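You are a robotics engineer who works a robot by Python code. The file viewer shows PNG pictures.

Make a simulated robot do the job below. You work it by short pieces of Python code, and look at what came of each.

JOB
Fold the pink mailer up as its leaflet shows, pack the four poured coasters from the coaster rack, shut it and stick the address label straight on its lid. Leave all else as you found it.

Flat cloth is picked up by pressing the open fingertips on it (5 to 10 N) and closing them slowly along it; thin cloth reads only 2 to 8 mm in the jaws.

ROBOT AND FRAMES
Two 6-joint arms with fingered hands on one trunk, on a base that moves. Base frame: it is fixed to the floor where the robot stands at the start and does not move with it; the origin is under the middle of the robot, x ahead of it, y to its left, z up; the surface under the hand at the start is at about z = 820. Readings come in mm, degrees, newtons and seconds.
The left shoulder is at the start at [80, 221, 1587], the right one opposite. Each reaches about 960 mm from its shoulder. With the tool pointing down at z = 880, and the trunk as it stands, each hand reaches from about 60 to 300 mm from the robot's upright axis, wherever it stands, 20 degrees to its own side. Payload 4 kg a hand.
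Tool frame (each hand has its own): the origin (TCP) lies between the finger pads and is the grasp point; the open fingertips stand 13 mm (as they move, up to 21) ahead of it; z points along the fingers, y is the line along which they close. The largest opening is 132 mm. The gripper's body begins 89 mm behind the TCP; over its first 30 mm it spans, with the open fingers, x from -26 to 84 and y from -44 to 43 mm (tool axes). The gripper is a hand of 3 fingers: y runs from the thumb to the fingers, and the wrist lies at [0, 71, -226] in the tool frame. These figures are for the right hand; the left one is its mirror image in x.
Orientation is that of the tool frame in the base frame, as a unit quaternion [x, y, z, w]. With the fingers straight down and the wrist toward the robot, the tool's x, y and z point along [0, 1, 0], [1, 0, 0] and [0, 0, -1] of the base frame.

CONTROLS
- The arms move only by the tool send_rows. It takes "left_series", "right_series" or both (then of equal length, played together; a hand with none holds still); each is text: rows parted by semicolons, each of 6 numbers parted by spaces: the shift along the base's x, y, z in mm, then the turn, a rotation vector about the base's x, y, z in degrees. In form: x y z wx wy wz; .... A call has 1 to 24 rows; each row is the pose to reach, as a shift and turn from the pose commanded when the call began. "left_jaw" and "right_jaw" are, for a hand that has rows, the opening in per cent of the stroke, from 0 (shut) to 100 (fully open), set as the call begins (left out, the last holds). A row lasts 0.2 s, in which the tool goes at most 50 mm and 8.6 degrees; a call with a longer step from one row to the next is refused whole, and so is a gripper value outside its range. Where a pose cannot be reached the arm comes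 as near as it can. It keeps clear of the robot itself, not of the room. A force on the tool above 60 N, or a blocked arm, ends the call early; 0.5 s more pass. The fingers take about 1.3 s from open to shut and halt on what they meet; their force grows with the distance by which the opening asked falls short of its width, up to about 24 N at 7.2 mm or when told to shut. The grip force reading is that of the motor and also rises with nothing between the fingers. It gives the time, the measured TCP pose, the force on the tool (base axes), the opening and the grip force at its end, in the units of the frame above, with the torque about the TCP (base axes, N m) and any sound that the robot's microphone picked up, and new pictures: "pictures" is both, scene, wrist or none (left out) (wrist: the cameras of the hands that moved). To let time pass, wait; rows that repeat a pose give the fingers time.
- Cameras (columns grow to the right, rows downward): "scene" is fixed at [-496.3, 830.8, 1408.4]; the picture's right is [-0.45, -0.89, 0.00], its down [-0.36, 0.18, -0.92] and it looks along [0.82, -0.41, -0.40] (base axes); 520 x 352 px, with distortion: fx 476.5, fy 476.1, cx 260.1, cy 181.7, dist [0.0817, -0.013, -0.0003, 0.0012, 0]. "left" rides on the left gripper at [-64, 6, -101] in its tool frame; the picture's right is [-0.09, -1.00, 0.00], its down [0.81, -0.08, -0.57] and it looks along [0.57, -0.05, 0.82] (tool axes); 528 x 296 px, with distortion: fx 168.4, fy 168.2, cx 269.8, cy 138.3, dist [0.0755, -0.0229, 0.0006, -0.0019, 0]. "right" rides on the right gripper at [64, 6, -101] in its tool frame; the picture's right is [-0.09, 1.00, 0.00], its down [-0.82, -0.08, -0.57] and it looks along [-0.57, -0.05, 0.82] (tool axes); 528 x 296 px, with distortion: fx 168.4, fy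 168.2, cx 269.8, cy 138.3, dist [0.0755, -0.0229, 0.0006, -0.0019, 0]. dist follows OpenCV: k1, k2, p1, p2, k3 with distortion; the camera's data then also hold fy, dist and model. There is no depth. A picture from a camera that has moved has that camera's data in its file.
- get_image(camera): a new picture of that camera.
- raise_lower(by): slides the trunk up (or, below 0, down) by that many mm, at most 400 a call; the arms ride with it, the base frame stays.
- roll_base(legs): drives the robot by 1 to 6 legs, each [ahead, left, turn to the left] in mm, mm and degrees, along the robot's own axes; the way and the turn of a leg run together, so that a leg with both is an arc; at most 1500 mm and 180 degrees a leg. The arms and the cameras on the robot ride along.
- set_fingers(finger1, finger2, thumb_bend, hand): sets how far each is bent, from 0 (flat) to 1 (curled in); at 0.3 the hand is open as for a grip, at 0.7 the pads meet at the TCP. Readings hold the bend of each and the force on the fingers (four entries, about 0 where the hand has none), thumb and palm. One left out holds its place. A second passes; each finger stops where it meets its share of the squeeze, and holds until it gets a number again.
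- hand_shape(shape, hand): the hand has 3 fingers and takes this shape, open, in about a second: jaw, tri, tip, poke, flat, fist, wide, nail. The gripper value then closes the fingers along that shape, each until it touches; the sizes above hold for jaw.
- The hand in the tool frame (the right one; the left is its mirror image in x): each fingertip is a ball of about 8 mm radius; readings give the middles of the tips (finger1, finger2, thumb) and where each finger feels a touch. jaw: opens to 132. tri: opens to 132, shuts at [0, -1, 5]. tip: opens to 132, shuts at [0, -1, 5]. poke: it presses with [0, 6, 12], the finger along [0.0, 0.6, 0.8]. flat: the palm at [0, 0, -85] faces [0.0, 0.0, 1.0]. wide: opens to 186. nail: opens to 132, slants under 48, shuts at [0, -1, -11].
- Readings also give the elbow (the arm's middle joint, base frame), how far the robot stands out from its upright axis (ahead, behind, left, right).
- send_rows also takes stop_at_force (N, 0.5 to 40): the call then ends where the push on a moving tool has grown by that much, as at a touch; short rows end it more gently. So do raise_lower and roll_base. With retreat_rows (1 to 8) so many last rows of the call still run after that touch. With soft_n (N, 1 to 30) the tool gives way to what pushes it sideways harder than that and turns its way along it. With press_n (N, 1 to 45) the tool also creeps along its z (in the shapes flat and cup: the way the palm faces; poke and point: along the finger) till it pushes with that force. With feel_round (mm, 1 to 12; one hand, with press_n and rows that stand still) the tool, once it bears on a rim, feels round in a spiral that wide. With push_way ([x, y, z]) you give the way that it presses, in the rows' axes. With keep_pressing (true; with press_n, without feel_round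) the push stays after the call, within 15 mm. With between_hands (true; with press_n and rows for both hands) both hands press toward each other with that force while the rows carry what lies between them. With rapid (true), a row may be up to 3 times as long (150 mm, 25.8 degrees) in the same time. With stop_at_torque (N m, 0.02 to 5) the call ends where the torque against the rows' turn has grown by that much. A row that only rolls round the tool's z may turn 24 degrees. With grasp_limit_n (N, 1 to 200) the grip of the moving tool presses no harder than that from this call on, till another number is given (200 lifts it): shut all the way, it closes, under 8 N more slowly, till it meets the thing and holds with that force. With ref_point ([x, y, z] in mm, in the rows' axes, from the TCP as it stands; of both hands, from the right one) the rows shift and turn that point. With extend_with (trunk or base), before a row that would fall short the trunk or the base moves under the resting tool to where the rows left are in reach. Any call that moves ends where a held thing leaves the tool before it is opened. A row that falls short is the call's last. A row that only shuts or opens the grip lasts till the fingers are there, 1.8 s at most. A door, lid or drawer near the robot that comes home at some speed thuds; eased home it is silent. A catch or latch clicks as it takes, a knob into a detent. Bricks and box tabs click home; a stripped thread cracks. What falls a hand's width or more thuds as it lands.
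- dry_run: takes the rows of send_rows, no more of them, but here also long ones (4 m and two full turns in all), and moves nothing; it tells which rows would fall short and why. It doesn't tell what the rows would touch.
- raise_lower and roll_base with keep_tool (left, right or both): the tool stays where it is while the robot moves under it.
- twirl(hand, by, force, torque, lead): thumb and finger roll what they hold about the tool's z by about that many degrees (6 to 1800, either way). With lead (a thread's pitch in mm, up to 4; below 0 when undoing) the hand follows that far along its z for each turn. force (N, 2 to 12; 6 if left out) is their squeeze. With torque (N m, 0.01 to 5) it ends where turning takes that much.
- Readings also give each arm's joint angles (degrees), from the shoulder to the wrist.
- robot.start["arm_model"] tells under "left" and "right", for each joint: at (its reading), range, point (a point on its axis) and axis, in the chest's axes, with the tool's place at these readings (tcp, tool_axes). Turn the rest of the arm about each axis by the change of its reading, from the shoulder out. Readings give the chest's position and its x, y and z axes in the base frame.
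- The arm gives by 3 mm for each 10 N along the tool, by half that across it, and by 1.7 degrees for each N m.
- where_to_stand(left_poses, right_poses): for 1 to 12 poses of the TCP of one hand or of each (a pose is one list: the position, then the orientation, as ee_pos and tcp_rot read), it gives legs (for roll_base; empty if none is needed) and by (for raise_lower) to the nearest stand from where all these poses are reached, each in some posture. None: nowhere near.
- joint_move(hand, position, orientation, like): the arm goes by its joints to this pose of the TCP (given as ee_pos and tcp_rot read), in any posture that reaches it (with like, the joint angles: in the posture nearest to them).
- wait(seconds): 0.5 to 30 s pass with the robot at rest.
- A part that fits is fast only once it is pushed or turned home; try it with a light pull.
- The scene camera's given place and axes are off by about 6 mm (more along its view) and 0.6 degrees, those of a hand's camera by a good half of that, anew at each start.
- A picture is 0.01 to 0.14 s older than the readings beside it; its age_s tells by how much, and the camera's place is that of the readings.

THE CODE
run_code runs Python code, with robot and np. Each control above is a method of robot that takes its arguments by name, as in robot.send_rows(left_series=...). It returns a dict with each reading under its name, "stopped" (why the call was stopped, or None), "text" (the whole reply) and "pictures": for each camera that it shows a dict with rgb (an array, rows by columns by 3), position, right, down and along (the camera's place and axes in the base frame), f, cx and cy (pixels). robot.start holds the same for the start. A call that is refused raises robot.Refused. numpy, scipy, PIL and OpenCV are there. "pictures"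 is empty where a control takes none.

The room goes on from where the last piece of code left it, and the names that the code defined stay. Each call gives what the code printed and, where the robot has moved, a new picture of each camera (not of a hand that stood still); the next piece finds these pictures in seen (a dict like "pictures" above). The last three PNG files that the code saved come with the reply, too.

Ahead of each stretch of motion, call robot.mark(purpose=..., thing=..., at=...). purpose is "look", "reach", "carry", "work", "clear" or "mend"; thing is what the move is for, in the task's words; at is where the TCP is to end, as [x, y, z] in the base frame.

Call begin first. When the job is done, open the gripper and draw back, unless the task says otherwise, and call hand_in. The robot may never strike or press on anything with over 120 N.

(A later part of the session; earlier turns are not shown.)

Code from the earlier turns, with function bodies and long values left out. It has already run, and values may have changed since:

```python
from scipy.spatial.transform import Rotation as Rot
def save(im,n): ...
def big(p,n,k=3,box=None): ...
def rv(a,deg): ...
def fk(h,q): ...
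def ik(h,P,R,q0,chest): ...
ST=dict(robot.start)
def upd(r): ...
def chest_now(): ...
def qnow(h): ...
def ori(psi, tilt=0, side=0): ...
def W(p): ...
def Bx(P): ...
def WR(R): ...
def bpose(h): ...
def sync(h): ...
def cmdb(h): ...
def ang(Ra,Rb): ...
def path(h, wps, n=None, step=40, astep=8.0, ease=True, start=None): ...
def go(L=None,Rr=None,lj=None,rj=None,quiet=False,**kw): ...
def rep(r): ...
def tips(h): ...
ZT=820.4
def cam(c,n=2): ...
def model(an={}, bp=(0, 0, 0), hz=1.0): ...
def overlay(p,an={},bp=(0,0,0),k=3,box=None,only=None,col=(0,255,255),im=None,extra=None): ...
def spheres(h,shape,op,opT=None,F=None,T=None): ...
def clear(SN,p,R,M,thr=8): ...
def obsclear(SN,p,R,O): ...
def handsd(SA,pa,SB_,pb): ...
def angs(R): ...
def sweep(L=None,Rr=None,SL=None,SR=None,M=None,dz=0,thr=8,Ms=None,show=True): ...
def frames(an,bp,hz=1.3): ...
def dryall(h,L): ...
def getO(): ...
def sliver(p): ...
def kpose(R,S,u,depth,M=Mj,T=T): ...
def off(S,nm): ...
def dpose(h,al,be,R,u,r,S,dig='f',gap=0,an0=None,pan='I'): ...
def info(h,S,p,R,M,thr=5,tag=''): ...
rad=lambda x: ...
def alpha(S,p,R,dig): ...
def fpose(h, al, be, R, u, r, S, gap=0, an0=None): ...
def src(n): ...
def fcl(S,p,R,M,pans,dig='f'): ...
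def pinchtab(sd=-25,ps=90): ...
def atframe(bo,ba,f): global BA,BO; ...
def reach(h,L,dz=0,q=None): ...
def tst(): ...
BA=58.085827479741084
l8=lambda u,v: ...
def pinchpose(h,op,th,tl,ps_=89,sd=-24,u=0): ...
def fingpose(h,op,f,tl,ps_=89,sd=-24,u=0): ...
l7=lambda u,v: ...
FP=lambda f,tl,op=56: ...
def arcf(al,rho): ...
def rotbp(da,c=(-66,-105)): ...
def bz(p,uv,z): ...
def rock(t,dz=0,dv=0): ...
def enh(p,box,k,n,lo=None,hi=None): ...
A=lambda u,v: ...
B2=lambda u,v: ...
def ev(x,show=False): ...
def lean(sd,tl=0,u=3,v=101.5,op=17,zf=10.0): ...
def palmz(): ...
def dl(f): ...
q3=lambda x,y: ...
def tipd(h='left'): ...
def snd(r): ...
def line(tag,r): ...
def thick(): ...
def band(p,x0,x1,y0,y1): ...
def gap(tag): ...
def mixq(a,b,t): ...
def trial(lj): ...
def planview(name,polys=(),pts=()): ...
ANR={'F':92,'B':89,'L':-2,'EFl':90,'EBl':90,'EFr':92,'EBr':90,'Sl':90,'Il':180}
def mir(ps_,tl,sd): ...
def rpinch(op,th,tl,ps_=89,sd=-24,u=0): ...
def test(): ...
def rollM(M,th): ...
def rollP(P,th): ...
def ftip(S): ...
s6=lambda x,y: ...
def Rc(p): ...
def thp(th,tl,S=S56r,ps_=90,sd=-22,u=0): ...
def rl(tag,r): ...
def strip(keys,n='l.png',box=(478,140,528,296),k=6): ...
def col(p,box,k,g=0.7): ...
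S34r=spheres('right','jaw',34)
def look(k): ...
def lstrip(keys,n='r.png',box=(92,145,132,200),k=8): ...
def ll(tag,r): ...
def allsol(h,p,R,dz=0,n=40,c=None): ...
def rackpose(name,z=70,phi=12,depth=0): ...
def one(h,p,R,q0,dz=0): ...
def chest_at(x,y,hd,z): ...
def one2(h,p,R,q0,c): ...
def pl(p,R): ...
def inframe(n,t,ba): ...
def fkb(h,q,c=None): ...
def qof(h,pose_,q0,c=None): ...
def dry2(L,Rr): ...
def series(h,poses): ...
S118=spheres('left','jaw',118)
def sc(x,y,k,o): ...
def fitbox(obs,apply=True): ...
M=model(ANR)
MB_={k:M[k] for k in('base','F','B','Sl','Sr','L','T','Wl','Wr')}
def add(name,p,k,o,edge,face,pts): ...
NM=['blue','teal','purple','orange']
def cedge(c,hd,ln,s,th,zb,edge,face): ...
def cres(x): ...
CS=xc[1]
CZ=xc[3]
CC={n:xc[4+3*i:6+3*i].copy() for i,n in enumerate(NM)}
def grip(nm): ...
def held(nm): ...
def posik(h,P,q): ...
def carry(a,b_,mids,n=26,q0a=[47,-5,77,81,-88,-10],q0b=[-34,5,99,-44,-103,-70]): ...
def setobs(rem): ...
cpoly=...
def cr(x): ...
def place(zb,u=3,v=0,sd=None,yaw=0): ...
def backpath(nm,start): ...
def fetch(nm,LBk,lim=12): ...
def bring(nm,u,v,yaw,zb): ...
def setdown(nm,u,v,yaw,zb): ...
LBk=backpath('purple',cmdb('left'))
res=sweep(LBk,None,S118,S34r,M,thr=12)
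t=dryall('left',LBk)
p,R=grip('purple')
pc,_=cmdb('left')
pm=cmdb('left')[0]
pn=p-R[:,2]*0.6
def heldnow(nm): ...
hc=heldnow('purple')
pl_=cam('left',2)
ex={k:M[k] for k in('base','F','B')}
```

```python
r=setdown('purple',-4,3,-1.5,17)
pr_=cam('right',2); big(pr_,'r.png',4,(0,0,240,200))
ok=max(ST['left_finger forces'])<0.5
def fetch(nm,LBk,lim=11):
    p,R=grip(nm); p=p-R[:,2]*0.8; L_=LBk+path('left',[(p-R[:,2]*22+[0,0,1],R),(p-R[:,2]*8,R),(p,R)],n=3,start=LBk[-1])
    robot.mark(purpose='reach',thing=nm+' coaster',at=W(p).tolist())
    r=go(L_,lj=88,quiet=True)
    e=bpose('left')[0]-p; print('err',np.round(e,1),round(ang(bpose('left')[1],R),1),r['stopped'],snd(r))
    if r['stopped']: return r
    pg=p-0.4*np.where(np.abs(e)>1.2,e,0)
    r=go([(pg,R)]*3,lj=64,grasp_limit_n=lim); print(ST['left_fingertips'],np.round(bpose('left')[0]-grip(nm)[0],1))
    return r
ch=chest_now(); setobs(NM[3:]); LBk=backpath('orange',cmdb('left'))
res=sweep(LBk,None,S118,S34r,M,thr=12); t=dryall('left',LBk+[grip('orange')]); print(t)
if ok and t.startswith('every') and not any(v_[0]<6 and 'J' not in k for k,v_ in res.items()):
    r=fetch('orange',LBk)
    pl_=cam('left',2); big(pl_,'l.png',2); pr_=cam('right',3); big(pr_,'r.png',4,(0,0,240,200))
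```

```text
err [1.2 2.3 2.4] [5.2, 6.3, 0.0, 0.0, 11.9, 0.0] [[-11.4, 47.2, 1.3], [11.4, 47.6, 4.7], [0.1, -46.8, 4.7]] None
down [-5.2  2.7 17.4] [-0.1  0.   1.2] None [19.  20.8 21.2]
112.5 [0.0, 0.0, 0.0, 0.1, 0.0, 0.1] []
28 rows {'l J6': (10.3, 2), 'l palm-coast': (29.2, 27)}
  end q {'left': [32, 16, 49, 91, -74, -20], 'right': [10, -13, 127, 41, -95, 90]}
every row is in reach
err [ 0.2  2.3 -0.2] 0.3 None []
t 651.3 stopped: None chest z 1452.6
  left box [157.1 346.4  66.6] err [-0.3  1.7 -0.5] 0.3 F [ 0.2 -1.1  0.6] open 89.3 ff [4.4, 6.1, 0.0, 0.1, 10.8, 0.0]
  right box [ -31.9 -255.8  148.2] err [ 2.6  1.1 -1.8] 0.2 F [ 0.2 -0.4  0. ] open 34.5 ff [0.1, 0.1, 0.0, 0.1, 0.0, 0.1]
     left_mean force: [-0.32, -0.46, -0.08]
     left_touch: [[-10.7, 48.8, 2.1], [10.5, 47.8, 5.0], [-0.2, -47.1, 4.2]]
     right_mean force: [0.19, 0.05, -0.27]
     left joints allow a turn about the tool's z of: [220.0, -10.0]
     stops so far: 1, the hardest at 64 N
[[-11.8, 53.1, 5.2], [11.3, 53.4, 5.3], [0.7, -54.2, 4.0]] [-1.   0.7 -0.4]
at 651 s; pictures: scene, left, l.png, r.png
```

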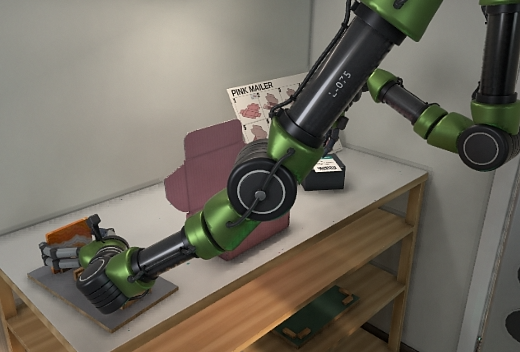

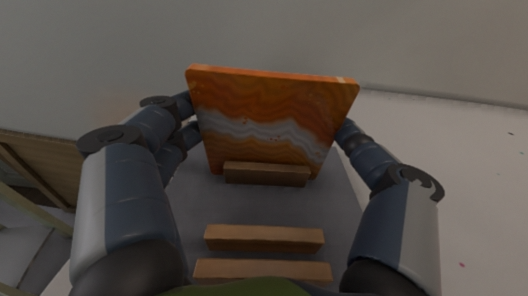

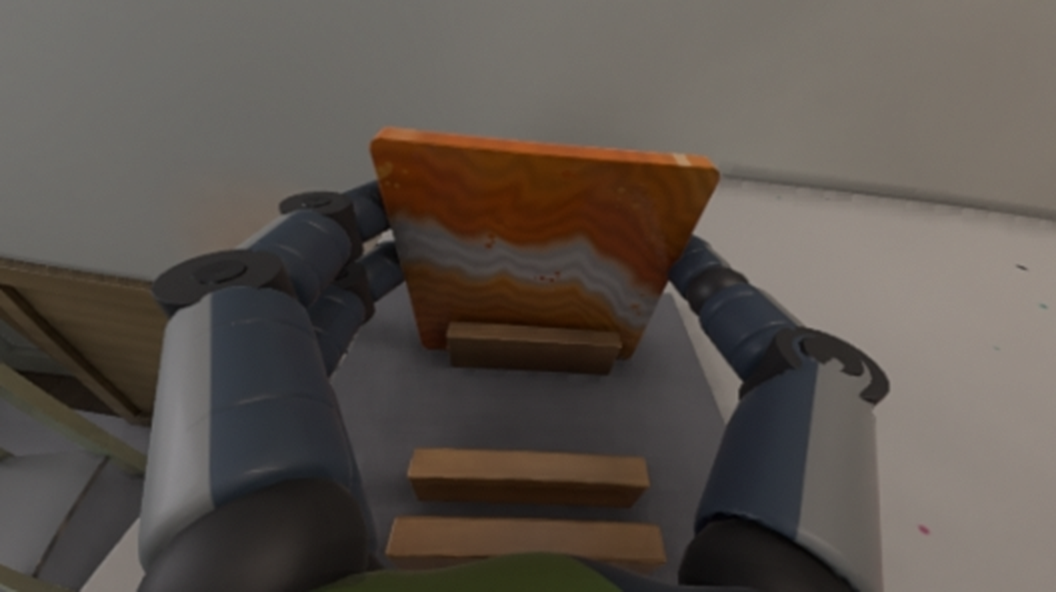

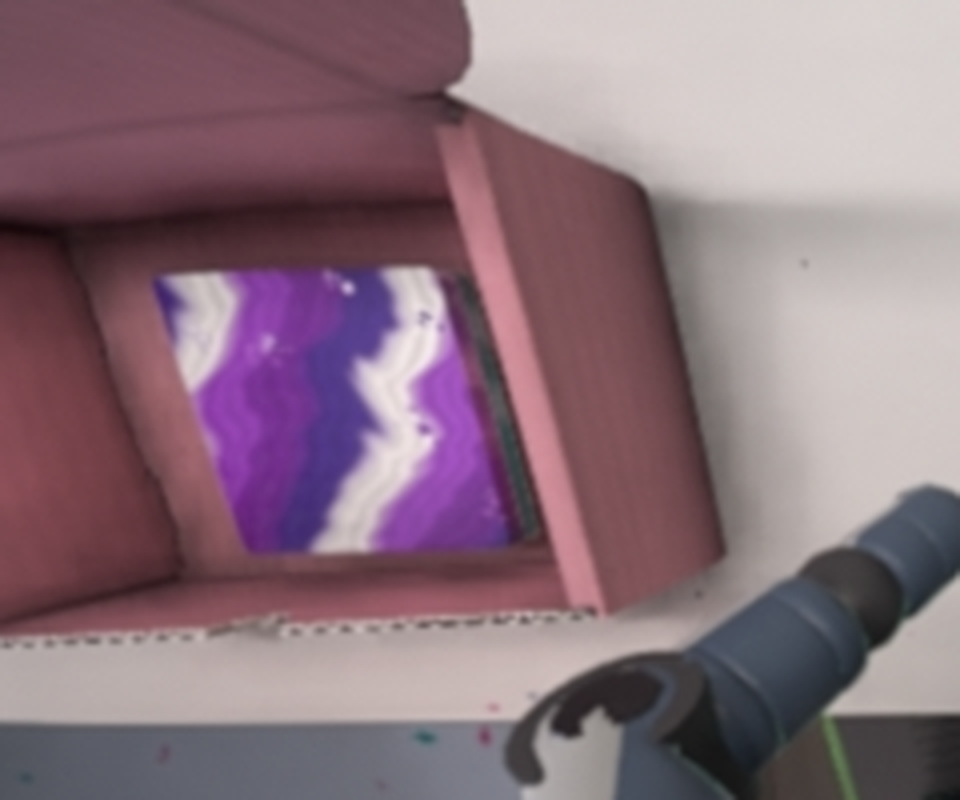

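```python
hc=heldnow('orange'); print(np.round(hc,1)); ch=chest_now()
r=bring('orange',-4,3,-1.5,24.5)
if r is not None and not r['stopped'] and bpose('left')[0][1]<20 and min(t[2] for t in r['left_touch'])>-2:
    r=setdown('orange',-4,3,-1.5,24.5)
pr_=cam('right',3); big(pr_,'r.png',4,(0,0,240,200))
```

```text
[10.6  0.   6.2]
30 rows {'l COAST-table': (11.8, 0), 'l COAST-coast': (7.7, 0), 'l J6': (9.6, 29)}
  end q {'left': [-34, 6, 97, -44, -105, -71], 'right': [11, -13, 127, 42, -95, 90]}
every row is in reach 7.941210278929868
lift 89.2 [4.3, 6.1, 0.1, 0.0, 10.8, 0.1] [[-11.2, 47.9, 2.0], [11.0, 47.9, 4.6], [-0.7, -46.4, 3.5]] [ 0.6 -0.6  0. ] None
t 659.5 stopped: None chest z 1451.7
  left box [-13.3   3.3  89.6] err [-0.5 -0.   0.8] 0.1 F [ 0.3 -0.  -0.3] open 88.9 ff [4.3, 6.0, 0.1, 0.0, 10.6, 0.0]
  right box [ -33.2 -256.6  148.6] err [ 1.4  0.3 -1.4] 0.2 F [0.5 0.1 0.3] open 34.5 ff [0.1, 0.0, 0.1, 0.1, 0.0, 0.0]
     left_touch: [[-10.4, 47.8, 2.0], [11.1, 47.9, 5.2], [0.1, -46.8, 3.9]]
     left joints allow a turn about the tool's z of: [100.0, -10.0]
     stops so far: 1, the hardest at 64 N
[] [[-11.8, 53.1, 5.2], [11.3, 53.4, 5.3], [-0.9, -53.2, 4.3]]
err [-0.7 -1.2  2.3] [4.4, 6.2, 0.1, 0.0, 10.6, 0.0] [[-10.9, 47.8, 1.6], [11.3, 48.3, 5.2], [-0.1, -47.1, 4.8]] None
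down [-2.5  3.8 26.6] [ 0.4  0.1 -0.7] stopped in row 3 (left hand): the force on the tool changed by as much as was asked; the commanded pose now lies on the row's line, as far along as the tool got [28.6 31.7 30.6]
112.4 [0.0, 0.0, 0.1, 0.0, 0.0, 0.0] []
at 663 s; pictures: scene, left, r.png
```

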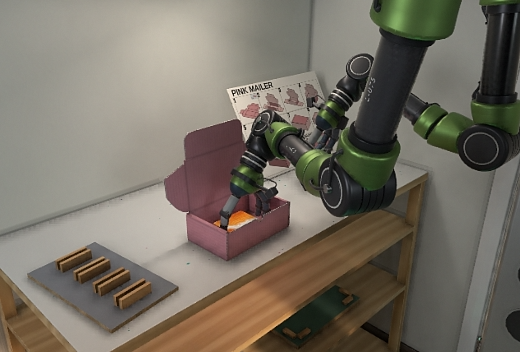

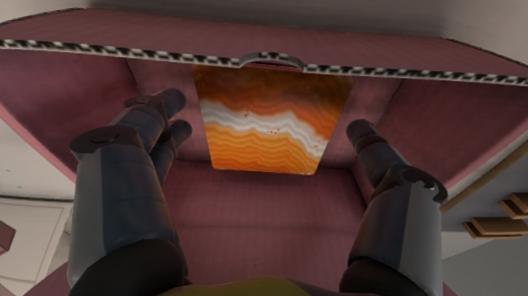

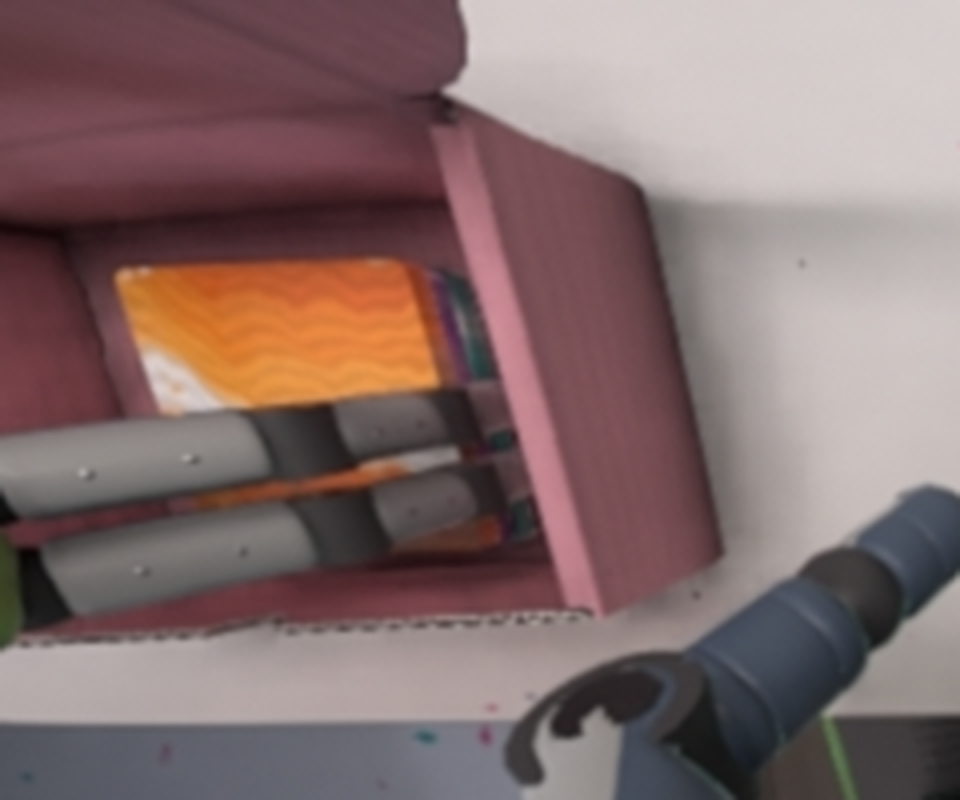

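```python
M0=model({}); print(list(M0)); print(np.round(M0['Wl'],1).tolist()); print(np.round(M0['T'],1).tolist()); print(np.round(M0['L'],1).tolist())
an=dict(ANR); an.update(L=40,Wl=90,Wr=90,T=60); Mx=model(an); print(np.round(Mx['Wl']).tolist(),np.round(Mx['T']).tolist())
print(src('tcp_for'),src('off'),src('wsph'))
pr_=cam('right',3); ps_=cam('scene',3)
save(overlay(ps_,extra=MB_,k=6,box=(140,100,340,290)),'s.png')
print(Bx(np.array([5.5,139.5,ZT])),28-BA)
```

```text
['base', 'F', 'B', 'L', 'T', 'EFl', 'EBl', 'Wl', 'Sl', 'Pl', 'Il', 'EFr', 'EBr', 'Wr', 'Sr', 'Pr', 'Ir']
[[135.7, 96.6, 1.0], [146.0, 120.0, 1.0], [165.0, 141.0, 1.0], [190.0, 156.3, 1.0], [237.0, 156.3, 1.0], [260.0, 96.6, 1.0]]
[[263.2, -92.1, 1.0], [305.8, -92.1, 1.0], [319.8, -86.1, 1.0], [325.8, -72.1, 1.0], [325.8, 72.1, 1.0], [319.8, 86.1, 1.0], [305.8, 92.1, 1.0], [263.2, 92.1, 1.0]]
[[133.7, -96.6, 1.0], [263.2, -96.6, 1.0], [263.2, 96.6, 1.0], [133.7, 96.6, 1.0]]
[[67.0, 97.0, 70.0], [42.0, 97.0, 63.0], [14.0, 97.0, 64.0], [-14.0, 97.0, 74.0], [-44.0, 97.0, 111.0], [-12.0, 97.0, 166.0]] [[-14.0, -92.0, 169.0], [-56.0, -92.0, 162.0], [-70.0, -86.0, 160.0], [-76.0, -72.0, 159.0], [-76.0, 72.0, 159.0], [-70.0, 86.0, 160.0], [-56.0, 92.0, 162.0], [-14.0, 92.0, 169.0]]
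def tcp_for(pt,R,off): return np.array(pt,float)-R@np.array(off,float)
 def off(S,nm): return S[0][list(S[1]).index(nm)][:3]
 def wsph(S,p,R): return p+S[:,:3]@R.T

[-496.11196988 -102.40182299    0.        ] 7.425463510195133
at 663 s; pictures: s.png
```

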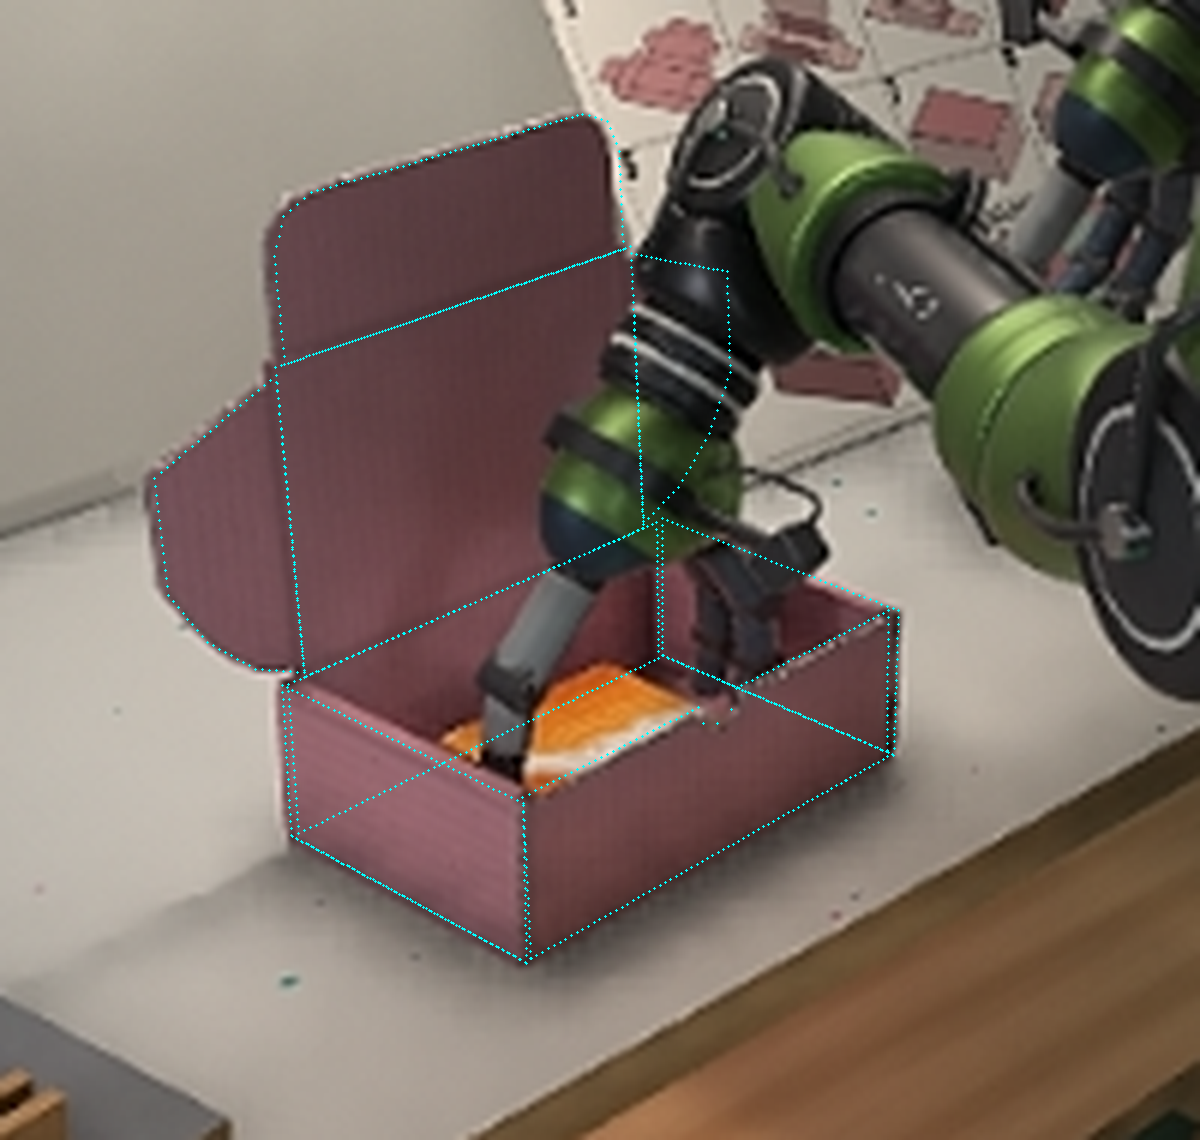

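```python
AL=dict(ANR); AL.update(F=90,B=89,L=-1,T=0,Wl=0,Wr=0)
def lid(lam=None,w=0,t=0):
    an=dict(AL); an.update(Wl=w,Wr=w,T=t)
    if lam is not None: an['L']=lam+90-an['B']
    return an
SP={'left':spheres('left','jaw',3),'right':spheres('right','jaw',3)}
def wingpose(h,an,s=92,r=38,sd=-35,ps0=0,tl=0,extra=0):
    sg=1 if h=='left' else -1; n='Wl' if sg>0 else 'Wr'
    T0=frames(lid(0),(0,0,0))[n]; T1=frames(an,(0,0,0))[n]
    R=ori(ps0,tl,sd) if sg>0 else mir(ps0,tl,sd); Rr_=T1[:3,:3]@T0[:3,:3].T@R
    Rr_=rv([0,1,0],extra)@Rr_
    P=(T1@[133.7+s,sg*(96.6+r),1.2,1])[:3]; return P-Rr_@np.array([0,0,4.5]),Rr_
seq=[(0,0),(0,25),(0,50),(0,75),(0,93),(15,93),(30,93),(42,92),(52,91)]
ch=chest_now()
for sd in(-25,-40,-55):
    print('side',sd)
    for h in('left','right'):
        q=np.array([0,10,80,0,-80,0.]); o=[]
        for lam,w in seq:
            an=lid(lam,w,38); P,R=wingpose(h,an,sd=sd); q,e,m=ik(h,W(P),WR(R),q,ch); E=fk(h,q)[2][2]
            c=clear(SP[h],P,R,model(an),10); c={a+'-'+b_:v for (a,b_),v in c.items() if not(b_[0]=='W' and (a.endswith('tip') or a.endswith('3')))}
            o.append((int(m) if e<.5 else -int(e+1),np.round(E[:2]).astype(int).tolist(),c))
        print(' ',h,o)
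    print('  hands',[handsd(SP['left'],wingpose('left',lid(l,w),sd=sd),SP['right'],wingpose('right',lid(l,w),sd=sd))[0] for l,w in seq])
```

```text
side -25
  left [(-27, [329, 233], {'th2-Wl': 7.3}), (-22, [273, 241], {'th2-Wl': 7.3}), (-8, [214, 236], {'th2-Wl': 7.3}), (9, [159, 225], {'th2-Wl': 7.3}), (23, [129, 218], {'th2-Wl': 7.3}), (29, [45, 220], {'th2-Wl': 7.3}), (31, [-20, 218], {'th2-Wl': 7.3}), (39, [-43, 214], {'th2-Wl': 7.3}), (41, [-43, 210], {'f2tip-EFl': 9.0, 'th2-Wl': 7.3, 'f23-Sl': 5.6, 'f2tip-Sl': 4.9, 'f23-Pl': 5.6, 'f2tip-Pl': 4.6, 'f23-Il': 7.8, 'f2tip-Il': 5.2})]
  right [(-24, [272, -217], {'th2-Wr': 7.3}), (-11, [213, -221], {'th2-Wr': 7.3}), (6, [156, -217], {'th2-Wr': 7.3}), (26, [114, -214], {'th2-Wr': 7.3}), (30, [104, -212], {'th2-Wr': 7.3}), (26, [33, -241], {'th2-Wr': 7.3}), (30, [-10, -275], {'th2-Wr': 7.3}), (39, [-19, -293], {'th2-Wr': 7.3}), (-57, [-14, -297], {'f2tip-EFr': 9.0, 'th2-Wr': 7.3, 'f23-Sr': 5.6, 'f2tip-Sr': 4.9, 'f23-Pr': 5.6, 'f2tip-Pr': 4.6, 'f23-Ir': 7.8, 'f2tip-Ir': 5.2})]
  hands [205.0, 205.7, 182.2, 122.7, 84.8, 84.8, 84.8, 86.7, 88.7]
side -40
  left [(-24, [339, 255], {'th2-Wl': 7.3}), (-18, [260, 257], {'th2-Wl': 7.3}), (-2, [180, 242], {'th2-Wl': 7.3}), (19, [107, 224], {'th2-Wl': 7.3}), (30, [70, 220], {'th2-Wl': 7.3}), (30, [-2, 220], {'th2-Wl': 7.3}), (38, [-41, 217], {'th2-Wl': 7.3}), (42, [-41, 213], {'th2-Wl': 7.3}), (45, [-22, 212], {'f23-EFl': 8.5, 'f2tip-EFl': 9.0, 'th2-Wl': 7.3, 'f2tip-Sl': 4.7, 'f23-Sl': 3.8, 'f22-Sl': 5.9, 'f2tip-Pl': 4.5, 'f23-Pl': 3.8, 'f22-Pl': 5.9, 'f23-Il': 6.2, 'f2tip-Il': 5.0})]
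  right [(-20, [263, -235], {'th2-Wr': 7.3}), (-5, [182, -231], {'th2-Wr': 7.3}), (16, [105, -222], {'th2-Wr': 7.3}), (28, [56, -226], {'th2-Wr': 7.3}), (27, [55, -231], {'th2-Wr': 7.3}), (29, [2, -264], {'th2-Wr': 7.3}), (38, [-15, -290], {'th2-Wr': 7.3}), (-64, [-9, -294], {'th2-Wr': 7.3}), (-79, [6, -283], {'f23-EFr': 8.5, 'f2tip-EFr': 9.0, 'th2-Wr': 7.3, 'f2tip-Sr': 4.7, 'f23-Sr': 3.8, 'f22-Sr': 5.9, 'f2tip-Pr': 4.5, 'f23-Pr': 3.8, 'f22-Pr': 5.9, 'f23-Ir': 6.2, 'f2tip-Ir': 5.0})]
  hands [234.2, 237.0, 194.7, 127.8, 83.8, 83.8, 83.8, 86.1, 88.3]
side -55
  left [(-20, [361, 277], {'th2-Wl': 7.3}), (-16, [253, 270], {'th2-Wl': 7.3}), (2, [155, 243], {'th2-Wl': 7.3}), (29, [65, 218], {'th2-Wl': 7.3}), (31, [22, 221], {'th2-Wl': 7.3}), (36, [-27, 219], {'th2-Wl': 7.3}), (42, [-37, 217], {'th2-Wl': 7.3}), (46, [-15, 215], {'th2-Wl': 7.3}), (38, [25, 216], {'th1-F': 1.0, 'th2-F': 4.4, 'f23-EFl': 7.7, 'f22-EFl': 7.6, 'th2-Wl': 7.3, 'f2tip-Sl': 5.3, 'f23-Sl': 2.7, 'f22-Sl': 3.0, 'f2tip-Pl': 5.1, 'f23-Pl': 2.7, 'f22-Pl': 3.0, 'f2tip-Il': 5.6, 'f23-Il': 5.4, 'f22-Il': 8.7, 'wrist-table': -29.2})]
  right [(-18, [259, -249], {'th2-Wr': 7.3}), (0, [159, -236], {'th2-Wr': 7.3}), (26, [65, -221], {'th2-Wr': 7.3}), (29, [8, -236], {'th2-Wr': 7.3}), (29, [19, -251], {'th2-Wr': 7.3}), (36, [-9, -279], {'th2-Wr': 7.3}), (-63, [-5, -289], {'th2-Wr': 7.3}), (-78, [12, -277], {'th2-Wr': 7.3}), (-80, [39, -252], {'th1-F': 1.0, 'th2-F': 4.4, 'f23-EFr': 7.7, 'f22-EFr': 7.6, 'th2-Wr': 7.3, 'f2tip-Sr': 5.3, 'f23-Sr': 2.7, 'f22-Sr': 3.0, 'f2tip-Pr': 5.1, 'f23-Pr': 2.7, 'f22-Pr': 3.0, 'f2tip-Ir': 5.6, 'f23-Ir': 5.4, 'f22-Ir': 8.7, 'wrist-table': -29.2})]
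  hands [238.6, 238.9, 204.8, 131.8, 83.0, 83.0, 83.0, 85.5, 88.1]
at 663 s; pictures: none, as the robot has not moved
```

```python
from scipy.optimize import brentq
def tri_(a,b_):
    e1=a/np.linalg.norm(a); e2=b_-e1*(e1@b_); e2/=np.linalg.norm(e2); return np.c_[e1,e2,np.cross(e1,e2)]
def twopt(h,Pt,Pf,fn,zd):
    d=np.linalg.norm(Pf-Pt); g=lambda op:np.linalg.norm(off(spheres(h,'jaw',op),fn)-off(spheres(h,'jaw',op),'thtip'))-d
    op=brentq(g,0,132,xtol=0.05) if g(0)<0 else 0; S=spheres(h,'jaw',op); a=off(S,fn)-off(S,'thtip')
    R=tri_(Pf-Pt,np.array(zd,float))@tri_(a,np.array([0,0,1.])).T
    return Pt-R@off(S,'thtip'),R,op,S
def onp(an,pan,x,y,sidez):
    return (frames(an,(0,0,0))[pan]@[x,y,1.2+sidez,1])[:3]
def report(h,P,R,S,an,q,c=None,thr=6):
    c=c or ch; q,e,m=ik(h,W(P),WR(R),q,c); E=fk(h,q)[2][2]
    cl={a+'-'+b_:v for (a,b_),v in clear(S,P,R,model(an),thr).items()}
    ob={o:round(d.min()) for o,d in obsclear(S,P,R,getO()).items() if d.min()<35}
    print('   ',np.round(P).astype(int).tolist(),np.round(R[:,2],2).tolist(),np.round(q).astype(int).tolist(),int(m) if e<.5 else 'X',np.round(E[:2]).astype(int).tolist(),cl,ob); return q
setobs([])
for zd in([0.3,1,0],[0.25,1,-0.4]):
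    print('A',zd); q=qnow('right')
    for t,st in((0,118),(20,116),(40,113),(58,108)):
        an=lid(None,0,t); P,R,op,S=twopt('right',onp(an,'L',133.7+st,-76,9.4),onp(an,'T',263.2+40,-72,-9.4),'f1tip',zd); print(t,round(op),end=''); q=report('right',P,R,S,an,q)
for zd in([0.2,-0.3,-1],[0.5,-0.4,-1]):
    print('B',zd); q=np.array([0,10,80,50,-80,40.])
    for w,vt,gt,rf in((0,84,0,46),(25,82,0,46),(50,80,0,47),(70,82,12,48)):
        an=lid(None,w,28); P,R,op,S=twopt('left',onp(an,'L',133.7+100,vt,9.4+gt),onp(an,'Wl',133.7+96,96.6+rf,-9.4),'f2tip',zd); print(w,round(op),angs(R),end=''); q=report('left',P,R,S,an,q)
```

```text
A [0.3, 1, 0]
0 38    [77, -80, 209] [0.23, 0.96, -0.15] [5, 12, 90, 51, -106, -44] 8 [187, -232] {'thtip-L': -0.1, 'th3-L': 1.9, 'th2-L': 5.4, 'f1tip-T': 0.1, 'thtip-T': 5.2, 'f13-T': -0.3, 'f12-T': -1.1} {}
20 37    [70, -80, 210] [0.28, 0.96, -0.09] [5, 6, 96, 48, -96, -54] 19 [154, -229] {'thtip-L': -0.1, 'th3-L': 1.6, 'th2-L': 4.5, 'f1tip-T': 0.2, 'f13-T': -0.0, 'f12-T': -0.4, 'th2-Wr': 5.2} {}
40 37    [63, -80, 208] [0.29, 0.96, -0.01] [5, 2, 98, 47, -85, -66] 30 [126, -226] {'thtip-L': -0.1, 'th3-L': 1.1, 'th2-L': 3.0, 'f1tip-T': 0.3, 'f13-T': 0.5, 'f12-T': 0.8, 'th2-Wr': 3.8} {}
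58 37    [58, -80, 203] [0.27, 0.96, 0.04] [5, -1, 98, 48, -76, -77] 38 [110, -225] {'thtip-L': -0.1, 'th3-L': 0.6, 'th2-L': 1.4, 'f1tip-T': 0.3, 'f13-T': 1.0, 'f12-T': 2.2, 'th1-Wr': 5.5, 'th3-Wr': 5.4, 'th2-Wr': 2.2} {}
A [0.25, 1, -0.4]
0 38    [76, -80, 210] [0.31, 0.93, -0.18] [5, 9, 94, 49, -104, -39] 11 [171, -230] {'thtip-L': -0.1, 'th3-L': 2.3, 'f1tip-T': 0.1, 'thtip-T': 5.2, 'f13-T': -1.3, 'f12-T': -2.7} {}
20 37    [70, -80, 210] [0.27, 0.96, -0.08] [5, 7, 95, 48, -96, -55] 18 [156, -229] {'thtip-L': -0.1, 'th3-L': 1.6, 'th2-L': 4.4, 'f1tip-T': 0.2, 'f13-T': 0.1, 'f12-T': -0.2, 'th2-Wr': 5.1} {}
40 37    [64, -80, 208] [0.19, 0.98, -0.03] [6, 6, 95, 48, -90, -70] 25 [149, -229] {'thtip-L': -0.1, 'th3-L': 0.6, 'th2-L': 1.4, 'f1tip-T': 0.3, 'f13-T': 1.1, 'f12-T': 2.6, 'th3-Wr': 5.2, 'th2-Wr': 2.1} {}
58 37    [59, -79, 203] [0.11, 0.99, -0.02] [6, 5, 94, 47, -85, -83] 29 [147, -229] {'thtip-L': -0.1, 'th3-L': -0.3, 'th2-L': -1.2, 'f1tip-T': 0.3, 'f13-T': 2.0, 'f12-T': 5.0, 'th1-Wr': -1.6, 'th3-Wr': 3.8, 'th2-Wr': -0.9} {}
B [0.2, -0.3, -1]
0 44 [62, 0, -16]    [75, 111, 172] [0.24, -0.13, -0.96] [2, 22, 89, 47, -118, 68] -3 [253, 225] {'thtip-L': -0.1, 'th3-L': 1.9, 'th2-L': 5.4, 'th1-T': -4.3, 'f2tip-Wl': 0.1, 'f23-Wl': -0.9, 'f22-Wl': 2.2} {}
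25 43 [80, -1, -11]    [66, 111, 172] [0.19, -0.04, -0.98] [0, 19, 94, 45, -110, 86] 4 [236, 221] {'thtip-L': -0.1, 'th3-L': 1.0, 'th2-L': 2.6, 'th1-T': -11.4, 'palm-T': 3.6, 'th2-T': 2.7, 'f2tip-Wl': 0.1, 'f23-Wl': 0.0, 'f22-Wl': 4.0} {}
50 41 [99, -1, -5]    [57, 108, 172] [0.09, -0.01, -1.0] [-1, 18, 97, 42, -103, 105] 11 [227, 218] {'thtip-L': -0.1, 'th3-L': -0.3, 'th2-L': -1.1, 'th1-T': -12.4, 'palm-T': 2.6, 'th2-T': -6.0, 'f23-Wl': 1.1, 'f2tip-Wl': 0.1} {}
70 27 [102, -2, -3]    [45, 103, 172] [0.06, -0.03, -1.0] [-1, 17, 98, 43, -103, 109] 12 [219, 218] {'th1-T': -11.5, 'palm-T': 2.1, 'th2-T': 2.3, 'f23-Wl': 2.7, 'f2tip-Wl': 0.1} {}
B [0.5, -0.4, -1]
0 44 [63, 2, -31]    [74, 112, 173] [0.47, -0.2, -0.86] [5, 14, 98, 50, -110, 58] 5 [203, 230] {'thtip-L': -0.1, 'th3-L': 3.1, 'f2tip-Wl': 0.1, 'f23-Wl': -4.1, 'f22-Wl': -1.2} {}
25 43 [82, 2, -26]    [65, 111, 173] [0.43, -0.03, -0.9] [1, 10, 104, 44, -100, 77] 14 [180, 222] {'thtip-L': -0.1, 'th3-L': 2.3, 'f2tip-Wl': 0.1, 'f23-Wl': -2.1, 'f22-Wl': 0.6} {}
50 41 [100, 1, -18]    [56, 108, 173] [0.29, 0.07, -0.95] [-2, 10, 106, 37, -95, 99] 20 [181, 215] {'thtip-L': -0.1, 'th3-L': 0.9, 'th2-L': 2.3, 'th1-T': -4.6, 'palm-T': 0.5, 'th2-T': 2.1, 'f2tip-Wl': 0.1, 'f23-Wl': -0.3, 'f22-Wl': 3.7} {}
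70 27 [103, 1, -14]    [44, 103, 173] [0.24, 0.07, -0.97] [-3, 10, 107, 37, -96, 104] 19 [179, 214] {'th1-T': -0.1, 'palm-T': 4.2, 'f23-Wl': 1.7, 'f2tip-Wl': 0.1} {}
at 663 s; pictures: none, as the robot has not moved
```

```python
AL.update(L=-2)
ZA=[0.27,1,-0.1]
def poseA(t,st,gt=0,gf=0,dv=0):
    an=lid(None,0,t); return twopt('right',onp(an,'L',133.7+st,-76+dv,9.4+gt),onp(an,'T',263.2+40,-72+dv,-9.4-gf),'f1tip',ZA)
P,R,op,SA=poseA(0,118,6,5,-42); preA=(P,R); print(np.round(P),op)
def poseB(h,w,vt,gt,rf,gf=0,t=28,zd=(0.55,0.4,-1),sf=99,stt=101,lam=None):
    sg=1 if h=='left' else -1; an=lid(lam,w,t)
    return twopt(h,onp(an,'L',133.7+stt,sg*vt,9.4+gt),onp(an,'Wl' if sg>0 else 'Wr',133.7+sf,sg*(96.6+rf),-9.4-gf),'f2tip',[zd[0],-sg*zd[1],zd[2]])
P,R,op,SB=poseB('left',0,84,6,46,8); waitL=(P+[-45,45,22],R); print(np.round(P),op,angs(R))
ch=chest_now(); sync('left'); sync('right')
top=(np.array([-12,3,92.]),ori(-90,0,17))
LC,Q=carry(top,waitL,[(-32,50,128),(-42,105,155),(-15,145,182)],n=22,q0a=[-34,5,99,-44,-103,-70],q0b=[5,14,98,50,-110,58])
LX=path('left',[top],step=22)+LC
RX=path('right',[(np.array([-5,-235,195.]),mixq(cmdb('right')[1],preA[1],0.45) if False else Rot.from_matrix([cmdb('right')[1],preA[1]]).mean().as_matrix()),(preA[0]+[-8,-30,4],preA[1]),preA],n=len(LX)-8)
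RX=[cmdb('right')]*8+RX
sweep(LX,RX,S118,SA,model(lid()),thr=10); print(dryall('left',LX)); print(np.round(Q[::4]).astype(int))
idx=np.unique(np.linspace(0,len(LX)-1,24).round().astype(int)); print(dry2([LX[i] for i in idx],[RX[i] for i in idx]))
print(max(ang(a[1],b_[1]) for a,b_ in zip(LX,LX[1:])),max(ang(a[1],b_[1]) for a,b_ in zip(RX,RX[1:])))
```

```text
[  78. -122.  209.] 42.406217632325095
[ 76. 111. 175.] 50.09688125097139 [53, 3, -34]
25 rows {'l J6': (-8.2, 24), 'r J6': (-4.2, 23), 'r thtip-Wr': (5.9, 24), 'r th3-Wr': (8.0, 24)}
  end q {'left': [13, 13, 103, 55, -123, 47], 'right': [10, 14, 86, 53, -116, -39]}
left hand would fall short: row 16, 17, 18, 19, 20, 21, 22, 23, 24 (row 16: joint 5 at its end (1 is at the shoulder); short by 13.0 mm and 7.0 degrees; the last pose is in reach with the trunk moved 
[[ -32    4  102  -40 -106  -63]
 [ -22   -3  114  -22 -110  -42]
 [ -12   -7  121   -4 -113  -21]
 [  -1   -7  123   14 -116    0]
 [   8   -1  119   32 -119   21]
 [  13    9  107   50 -122   42]]
['left hand would fall short: row 16, 17, 18, 19, 20, 21, 22, 23, 24 (row 16: joint 5 at its end (1 is at the shoulder); short by 13.0 mm and 7.0 degrees; the last pose is in reach with the trunk moved by 100.0 mm; with extend_with the robot looks for a place from which the rows are in reach)', 'right hand would fall short: row 18, 19, 20, 21, 22, 23, 24 (row 18: joint 5 at its end (1 is at the shoulder); short by 5.0 mm and 4.0 degrees; the last pose is in reach with the trunk moved by 50.0 mm; with extend_with the robot looks for a place from which the rows are in reach)']
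8.589957210922556 7.710308147026552
at 663 s; pictures: scene
```

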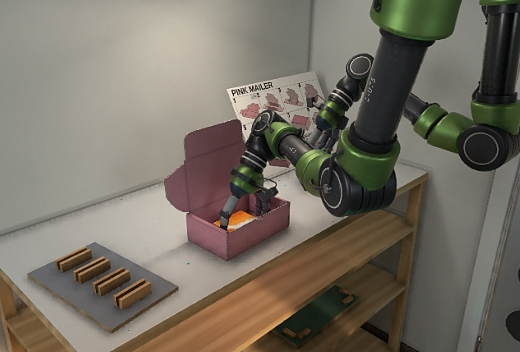

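```python
c2=(ch[0]+[0,0,105],ch[1])
print('A'); q=qnow('right'); q=report('right',*preA,SA,lid(),q,c2)
for t,st in((0,118),(30,115),(56,108)):
    P,R,op,S=poseA(t,st); q=report('right',P,R,S,lid(None,0,t),q,c2)
for h in('left','right'):
    print('B',h); q=np.array([0,10,80,50,-80,40.])
    for w,vt,gt,rf,gf,zx in((0,84,6,46,8,.55),(0,84,0,46,3,.55),(25,82,0,46,2,.55),(50,80,0,47,0,.65),(70,84,14,48,0,.62)):
        P,R,op,S=poseB(h,w,vt,gt,rf,gf,zd=(zx,0.4,-1)); print(w,round(op),angs(R),end=''); q=report(h,P,R,S,lid(None,w,28),q,c2,thr=4)
    for lam,w in((None,93),(25,93),(40,92),(50,91)):
        an=lid(lam,w,28); P,R=wingpose(h,an,s=96,r=38,sd=-27); print(lam,angs(R),end=''); q=report(h,P,R,SP[h],an,q,c2,thr=7)
```

```text
A
    [78, -122, 209] [0.2, 0.96, -0.19] [11, 16, 66, 48, -104, -54] 10 [213, -247] {'thtip-Wr': 5.9} {}
    [79, -80, 209] [0.23, 0.96, -0.16] [5, 13, 70, 48, -95, -57] 20 [197, -233] {'thtip-L': -0.1, 'th3-L': 2.0, 'th2-L': 5.5, 'f1tip-T': 0.1, 'thtip-T': 5.2, 'f13-T': -0.4, 'f12-T': -1.2} {}
    [69, -80, 210] [0.26, 0.96, -0.05] [5, 7, 76, 48, -80, -74] 34 [157, -229] {'thtip-L': -0.1, 'th3-L': 1.2, 'th2-L': 3.4, 'f1tip-T': 0.2, 'f13-T': 0.4, 'f12-T': 0.7, 'th2-Wr': 4.1} {}
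    [61, -80, 203] [0.23, 0.97, 0.01] [5, 4, 76, 52, -69, -91] 45 [139, -228] {'thtip-L': -0.1, 'th3-L': 0.4, 'th2-L': 0.8, 'f1tip-T': 0.3, 'f13-T': 1.2, 'f12-T': 2.8, 'th1-Wr': 4.0, 'th3-Wr': 5.0, 'th2-Wr': 1.6} {}
B left
0 50 [53, 3, -34]    [76, 111, 175] [0.47, -0.3, -0.83] [6, 14, 79, 47, -104, 33] 11 [205, 234] {} {}
0 45 [61, 4, -33]    [77, 112, 175] [0.5, -0.21, -0.84] [5, 12, 83, 47, -98, 41] 16 [188, 229] {'thtip-L': -0.1, 'th3-L': 3.4, 'f2tip-Wl': 3.1, 'f23-Wl': -0.6, 'f22-Wl': 1.9} {}
25 44 [80, 4, -28]    [67, 112, 175] [0.48, -0.01, -0.88] [1, 6, 91, 42, -87, 62] 28 [156, 221] {'thtip-L': -0.1, 'th3-L': 2.7, 'f2tip-Wl': 2.1, 'f23-Wl': -0.0, 'f22-Wl': 3.2} {}
50 41 [100, 5, -24]    [57, 107, 176] [0.39, 0.15, -0.91] [-5, 4, 96, 33, -75, 86] 39 [138, 215] {'thtip-L': -0.1, 'th3-L': 1.5, 'f23-Wl': -1.2, 'f2tip-Wl': 0.1} {}
70 25 [101, 6, -20]    [45, 103, 176] [0.32, 0.16, -0.94] [-6, 4, 97, 32, -79, 91] 35 [141, 213] {'f23-Wl': 1.1, 'f2tip-Wl': 0.1} {}
None [93, 0, -24]    [33, 95, 170] [0.41, 0.02, -0.91] [-2, 1, 98, 42, -80, 78] 35 [120, 218] {'f23-Wl': 4.5, 'thtip-Wl': -0.0, 'f13-Wl': 4.5, 'f2tip-Wl': 0.2, 'f1tip-Wl': 0.2, 'th3-Wl': 2.6} {}
25 [93, -1, -52]    [-11, 95, 142] [0.79, 0.02, -0.62] [1, -17, 98, 62, -53, 38] 48 [2, 219] {'f23-Wl': 4.5, 'thtip-Wl': 0.0, 'f13-Wl': 4.5, 'f2tip-Wl': 0.2, 'f1tip-Wl': 0.2, 'th3-Wl': 2.6} {}
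40 [92, -1, -67]    [-27, 95, 119] [0.92, 0.02, -0.39] [3, -19, 87, 87, -49, 1] 46 [-11, 215] {'f23-Wl': 4.5, 'thtip-Wl': 0.0, 'f13-Wl': 4.5, 'f2tip-Wl': 0.2, 'f1tip-Wl': 0.2, 'th3-Wl': 2.6} {}
50 [91, -1, -77]    [-35, 96, 102] [0.97, 0.01, -0.23] [5, -17, 74, 103, -53, -24] 49 [5, 214] {'f23-Wl': 4.5, 'thtip-Wl': 0.0, 'f13-Wl': 4.5, 'f2tip-Wl': 0.2, 'f1tip-Wl': 0.2, 'th3-Wl': 2.6} {}
B right
0 50 [-53, 3, 34]    [76, -111, 175] [0.47, 0.3, -0.83] [-4, 4, 92, 47, -88, 52] 27 [142, -218] {} {}
0 45 [-61, 4, 33]    [77, -112, 175] [0.5, 0.21, -0.84] [-6, 3, 94, 44, -81, 61] 33 [131, -216] {'thtip-L': -0.1, 'th3-L': 3.4, 'f2tip-Wr': 3.1, 'f23-Wr': -0.6, 'f22-Wr': 1.9} {}
25 44 [-80, 4, 28]    [67, -112, 175] [0.48, 0.01, -0.88] [-12, 0, 99, 33, -70, 85] 44 [115, -213] {'thtip-L': -0.1, 'th3-L': 2.7, 'f2tip-Wr': 2.1, 'f23-Wr': -0.0, 'f22-Wr': 3.2} {}
50 41 [-100, 5, 24]    [57, -107, 176] [0.39, -0.15, -0.91] [-19, 1, 99, 18, -63, 114] 47 [118, -207] {'thtip-L': -0.1, 'th3-L': 1.5, 'f23-Wr': -1.2, 'f2tip-Wr': 0.1} {}
70 25 [-101, 6, 20]    [45, -103, 176] [0.32, -0.16, -0.94] [-19, 2, 100, 18, -67, 118] 47 [123, -205] {'f23-Wr': 1.1, 'f2tip-Wr': 0.1} {}
None [-93, 0, 24]    [33, -95, 170] [0.41, -0.02, -0.91] [-18, -3, 102, 28, -63, 105] 45 [94, -216] {'f23-Wr': 4.5, 'thtip-Wr': -0.0, 'f13-Wr': 4.5, 'f2tip-Wr': 0.2, 'f1tip-Wr': 0.2, 'th3-Wr': 2.6} {}
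25 [-93, -1, 52]    [-11, -95, 142] [0.79, -0.02, -0.62] [-30, -18, 99, 18, -20, 98] 47 [6, -262] {'f23-Wr': 4.5, 'thtip-Wr': 0.0, 'f13-Wr': 4.5, 'f2tip-Wr': 0.2, 'f1tip-Wr': 0.2, 'th3-Wr': 2.6} {}
40 [-92, -1, 67]    [-27, -95, 119] [0.92, -0.02, -0.39] [-37, -19, 87, 32, 6, 75] 47 [7, -274] {'f23-Wr': 4.5, 'thtip-Wr': 0.0, 'f13-Wr': 4.5, 'f2tip-Wr': 0.2, 'f1tip-Wr': 0.2, 'th3-Wr': 2.6} {}
50 [-91, -1, 77]    [-35, -96, 102] [0.97, -0.01, -0.23] [-40, -16, 74, 19, 24, 83] 49 [24, -266] {'f23-Wr': 4.5, 'thtip-Wr': 0.0, 'f13-Wr': 4.5, 'f2tip-Wr': 0.2, 'f1tip-Wr': 0.2, 'th3-Wr': 2.6} {}
at 663 s; pictures: none, as the robot has not moved
```

```python
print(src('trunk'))
robot.mark(purpose='clear',thing='coasters in the pink mailer',at=W(bpose('left')[0]+[0,0,105]).tolist())
r=robot.raise_lower(by=105); upd(r); sync('left'); sync('right'); rep(r); ch=chest_now()
LC,Q=carry(cmdb('left'),waitL,[(-34,55,152),(-38,108,168),(-12,145,186)],n=23,q0a=qnow('left'),q0b=[5,14,80,50,-104,38])
LX=LC
RX=path('right',[(preA[0]+[-20,-55,12],Rot.from_matrix([cmdb('right')[1],preA[1],preA[1],preA[1]]).mean().as_matrix()),(preA[0]+[-2,-18,1],preA[1]),preA],n=len(LX))
sweep(LX,RX,S118,SA,model(lid()),thr=10); print(dry2(LX,RX))
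print(max(ang(a[1],b_[1]) for a,b_ in zip([cmdb('left')]+LX,LX)),max(ang(a[1],b_[1]) for a,b_ in zip(RX,RX[1:])))
```

```text
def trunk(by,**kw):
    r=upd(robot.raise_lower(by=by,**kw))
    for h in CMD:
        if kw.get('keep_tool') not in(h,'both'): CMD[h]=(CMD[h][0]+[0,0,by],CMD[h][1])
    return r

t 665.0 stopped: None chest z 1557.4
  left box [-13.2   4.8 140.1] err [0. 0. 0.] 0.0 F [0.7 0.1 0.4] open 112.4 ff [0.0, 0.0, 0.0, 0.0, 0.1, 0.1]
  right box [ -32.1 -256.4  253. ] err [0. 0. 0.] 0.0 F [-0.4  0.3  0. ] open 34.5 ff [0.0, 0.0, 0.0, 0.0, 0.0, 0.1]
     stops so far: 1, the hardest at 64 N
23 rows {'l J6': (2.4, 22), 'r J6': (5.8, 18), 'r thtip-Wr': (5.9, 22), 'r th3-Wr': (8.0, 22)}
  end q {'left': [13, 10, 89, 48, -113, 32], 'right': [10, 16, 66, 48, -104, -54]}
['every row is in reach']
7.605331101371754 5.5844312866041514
at 665 s; pictures: scene, right, left
```

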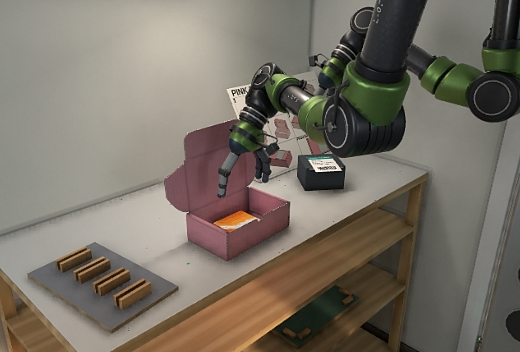

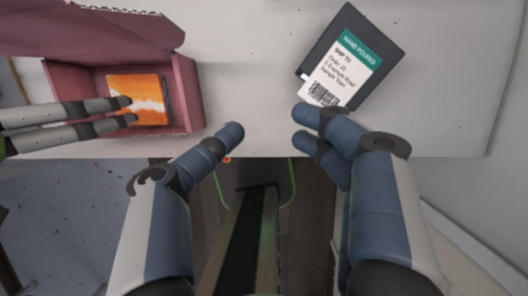

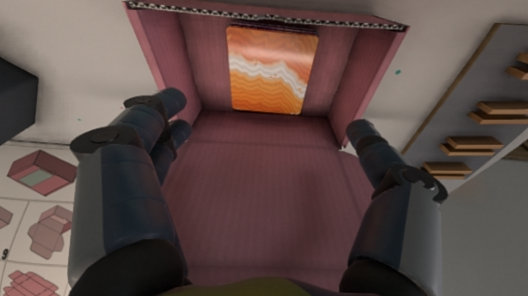

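```python
robot.mark(purpose='reach',thing='tuck flap of the pink mailer',at=W(preA[0]).tolist())
r=go(LX,RX,lj=38,rj=32,grasp_limit_n=200)
pr_=cam('right',3); pl_=cam('left',3); ps_=cam('scene',3); Ml=model(lid()); ex={k:Ml[k] for k in('L','T','Wl','Wr','F','B')}
save(overlay(pr_,extra=ex,k=3),'r.png'); save(overlay(pl_,extra=ex,k=3),'l.png'); save(overlay(ps_,extra=ex,k=5,box=(140,70,380,290)),'s.png')
print(np.round(tips('right'),1))
```

```text
t 670.2 stopped: None chest z 1557.5
  left box [ 30.5 157.2 197.1] err [-0.4  0.7 -0.1] 0.3 F [ 0.   0.4 -0.3] open 49.2 ff [0.1, 0.0, 0.1, 0.0, 0.0, 0.1]
  right box [  78.4 -122.7  208.6] err [ 0.2 -0.7 -0.2] 0.2 F [0.6 0.5 0.4] open 42.7 ff [0.1, 0.0, 0.0, 0.0, 0.0, 0.0]
     left joints allow a turn about the tool's z of: [0.0, -140.0]
     right joints allow a turn about the tool's z of: [30.0, -120.0]
     stops so far: 1, the hardest at 64 N
[[  91.  -115.   236.8]
 [ 107.3 -121.2  221. ]
 [  58.4 -119.2  186. ]]
at 670 s; pictures: scene, right, left, r.png, l.png, s.png
```

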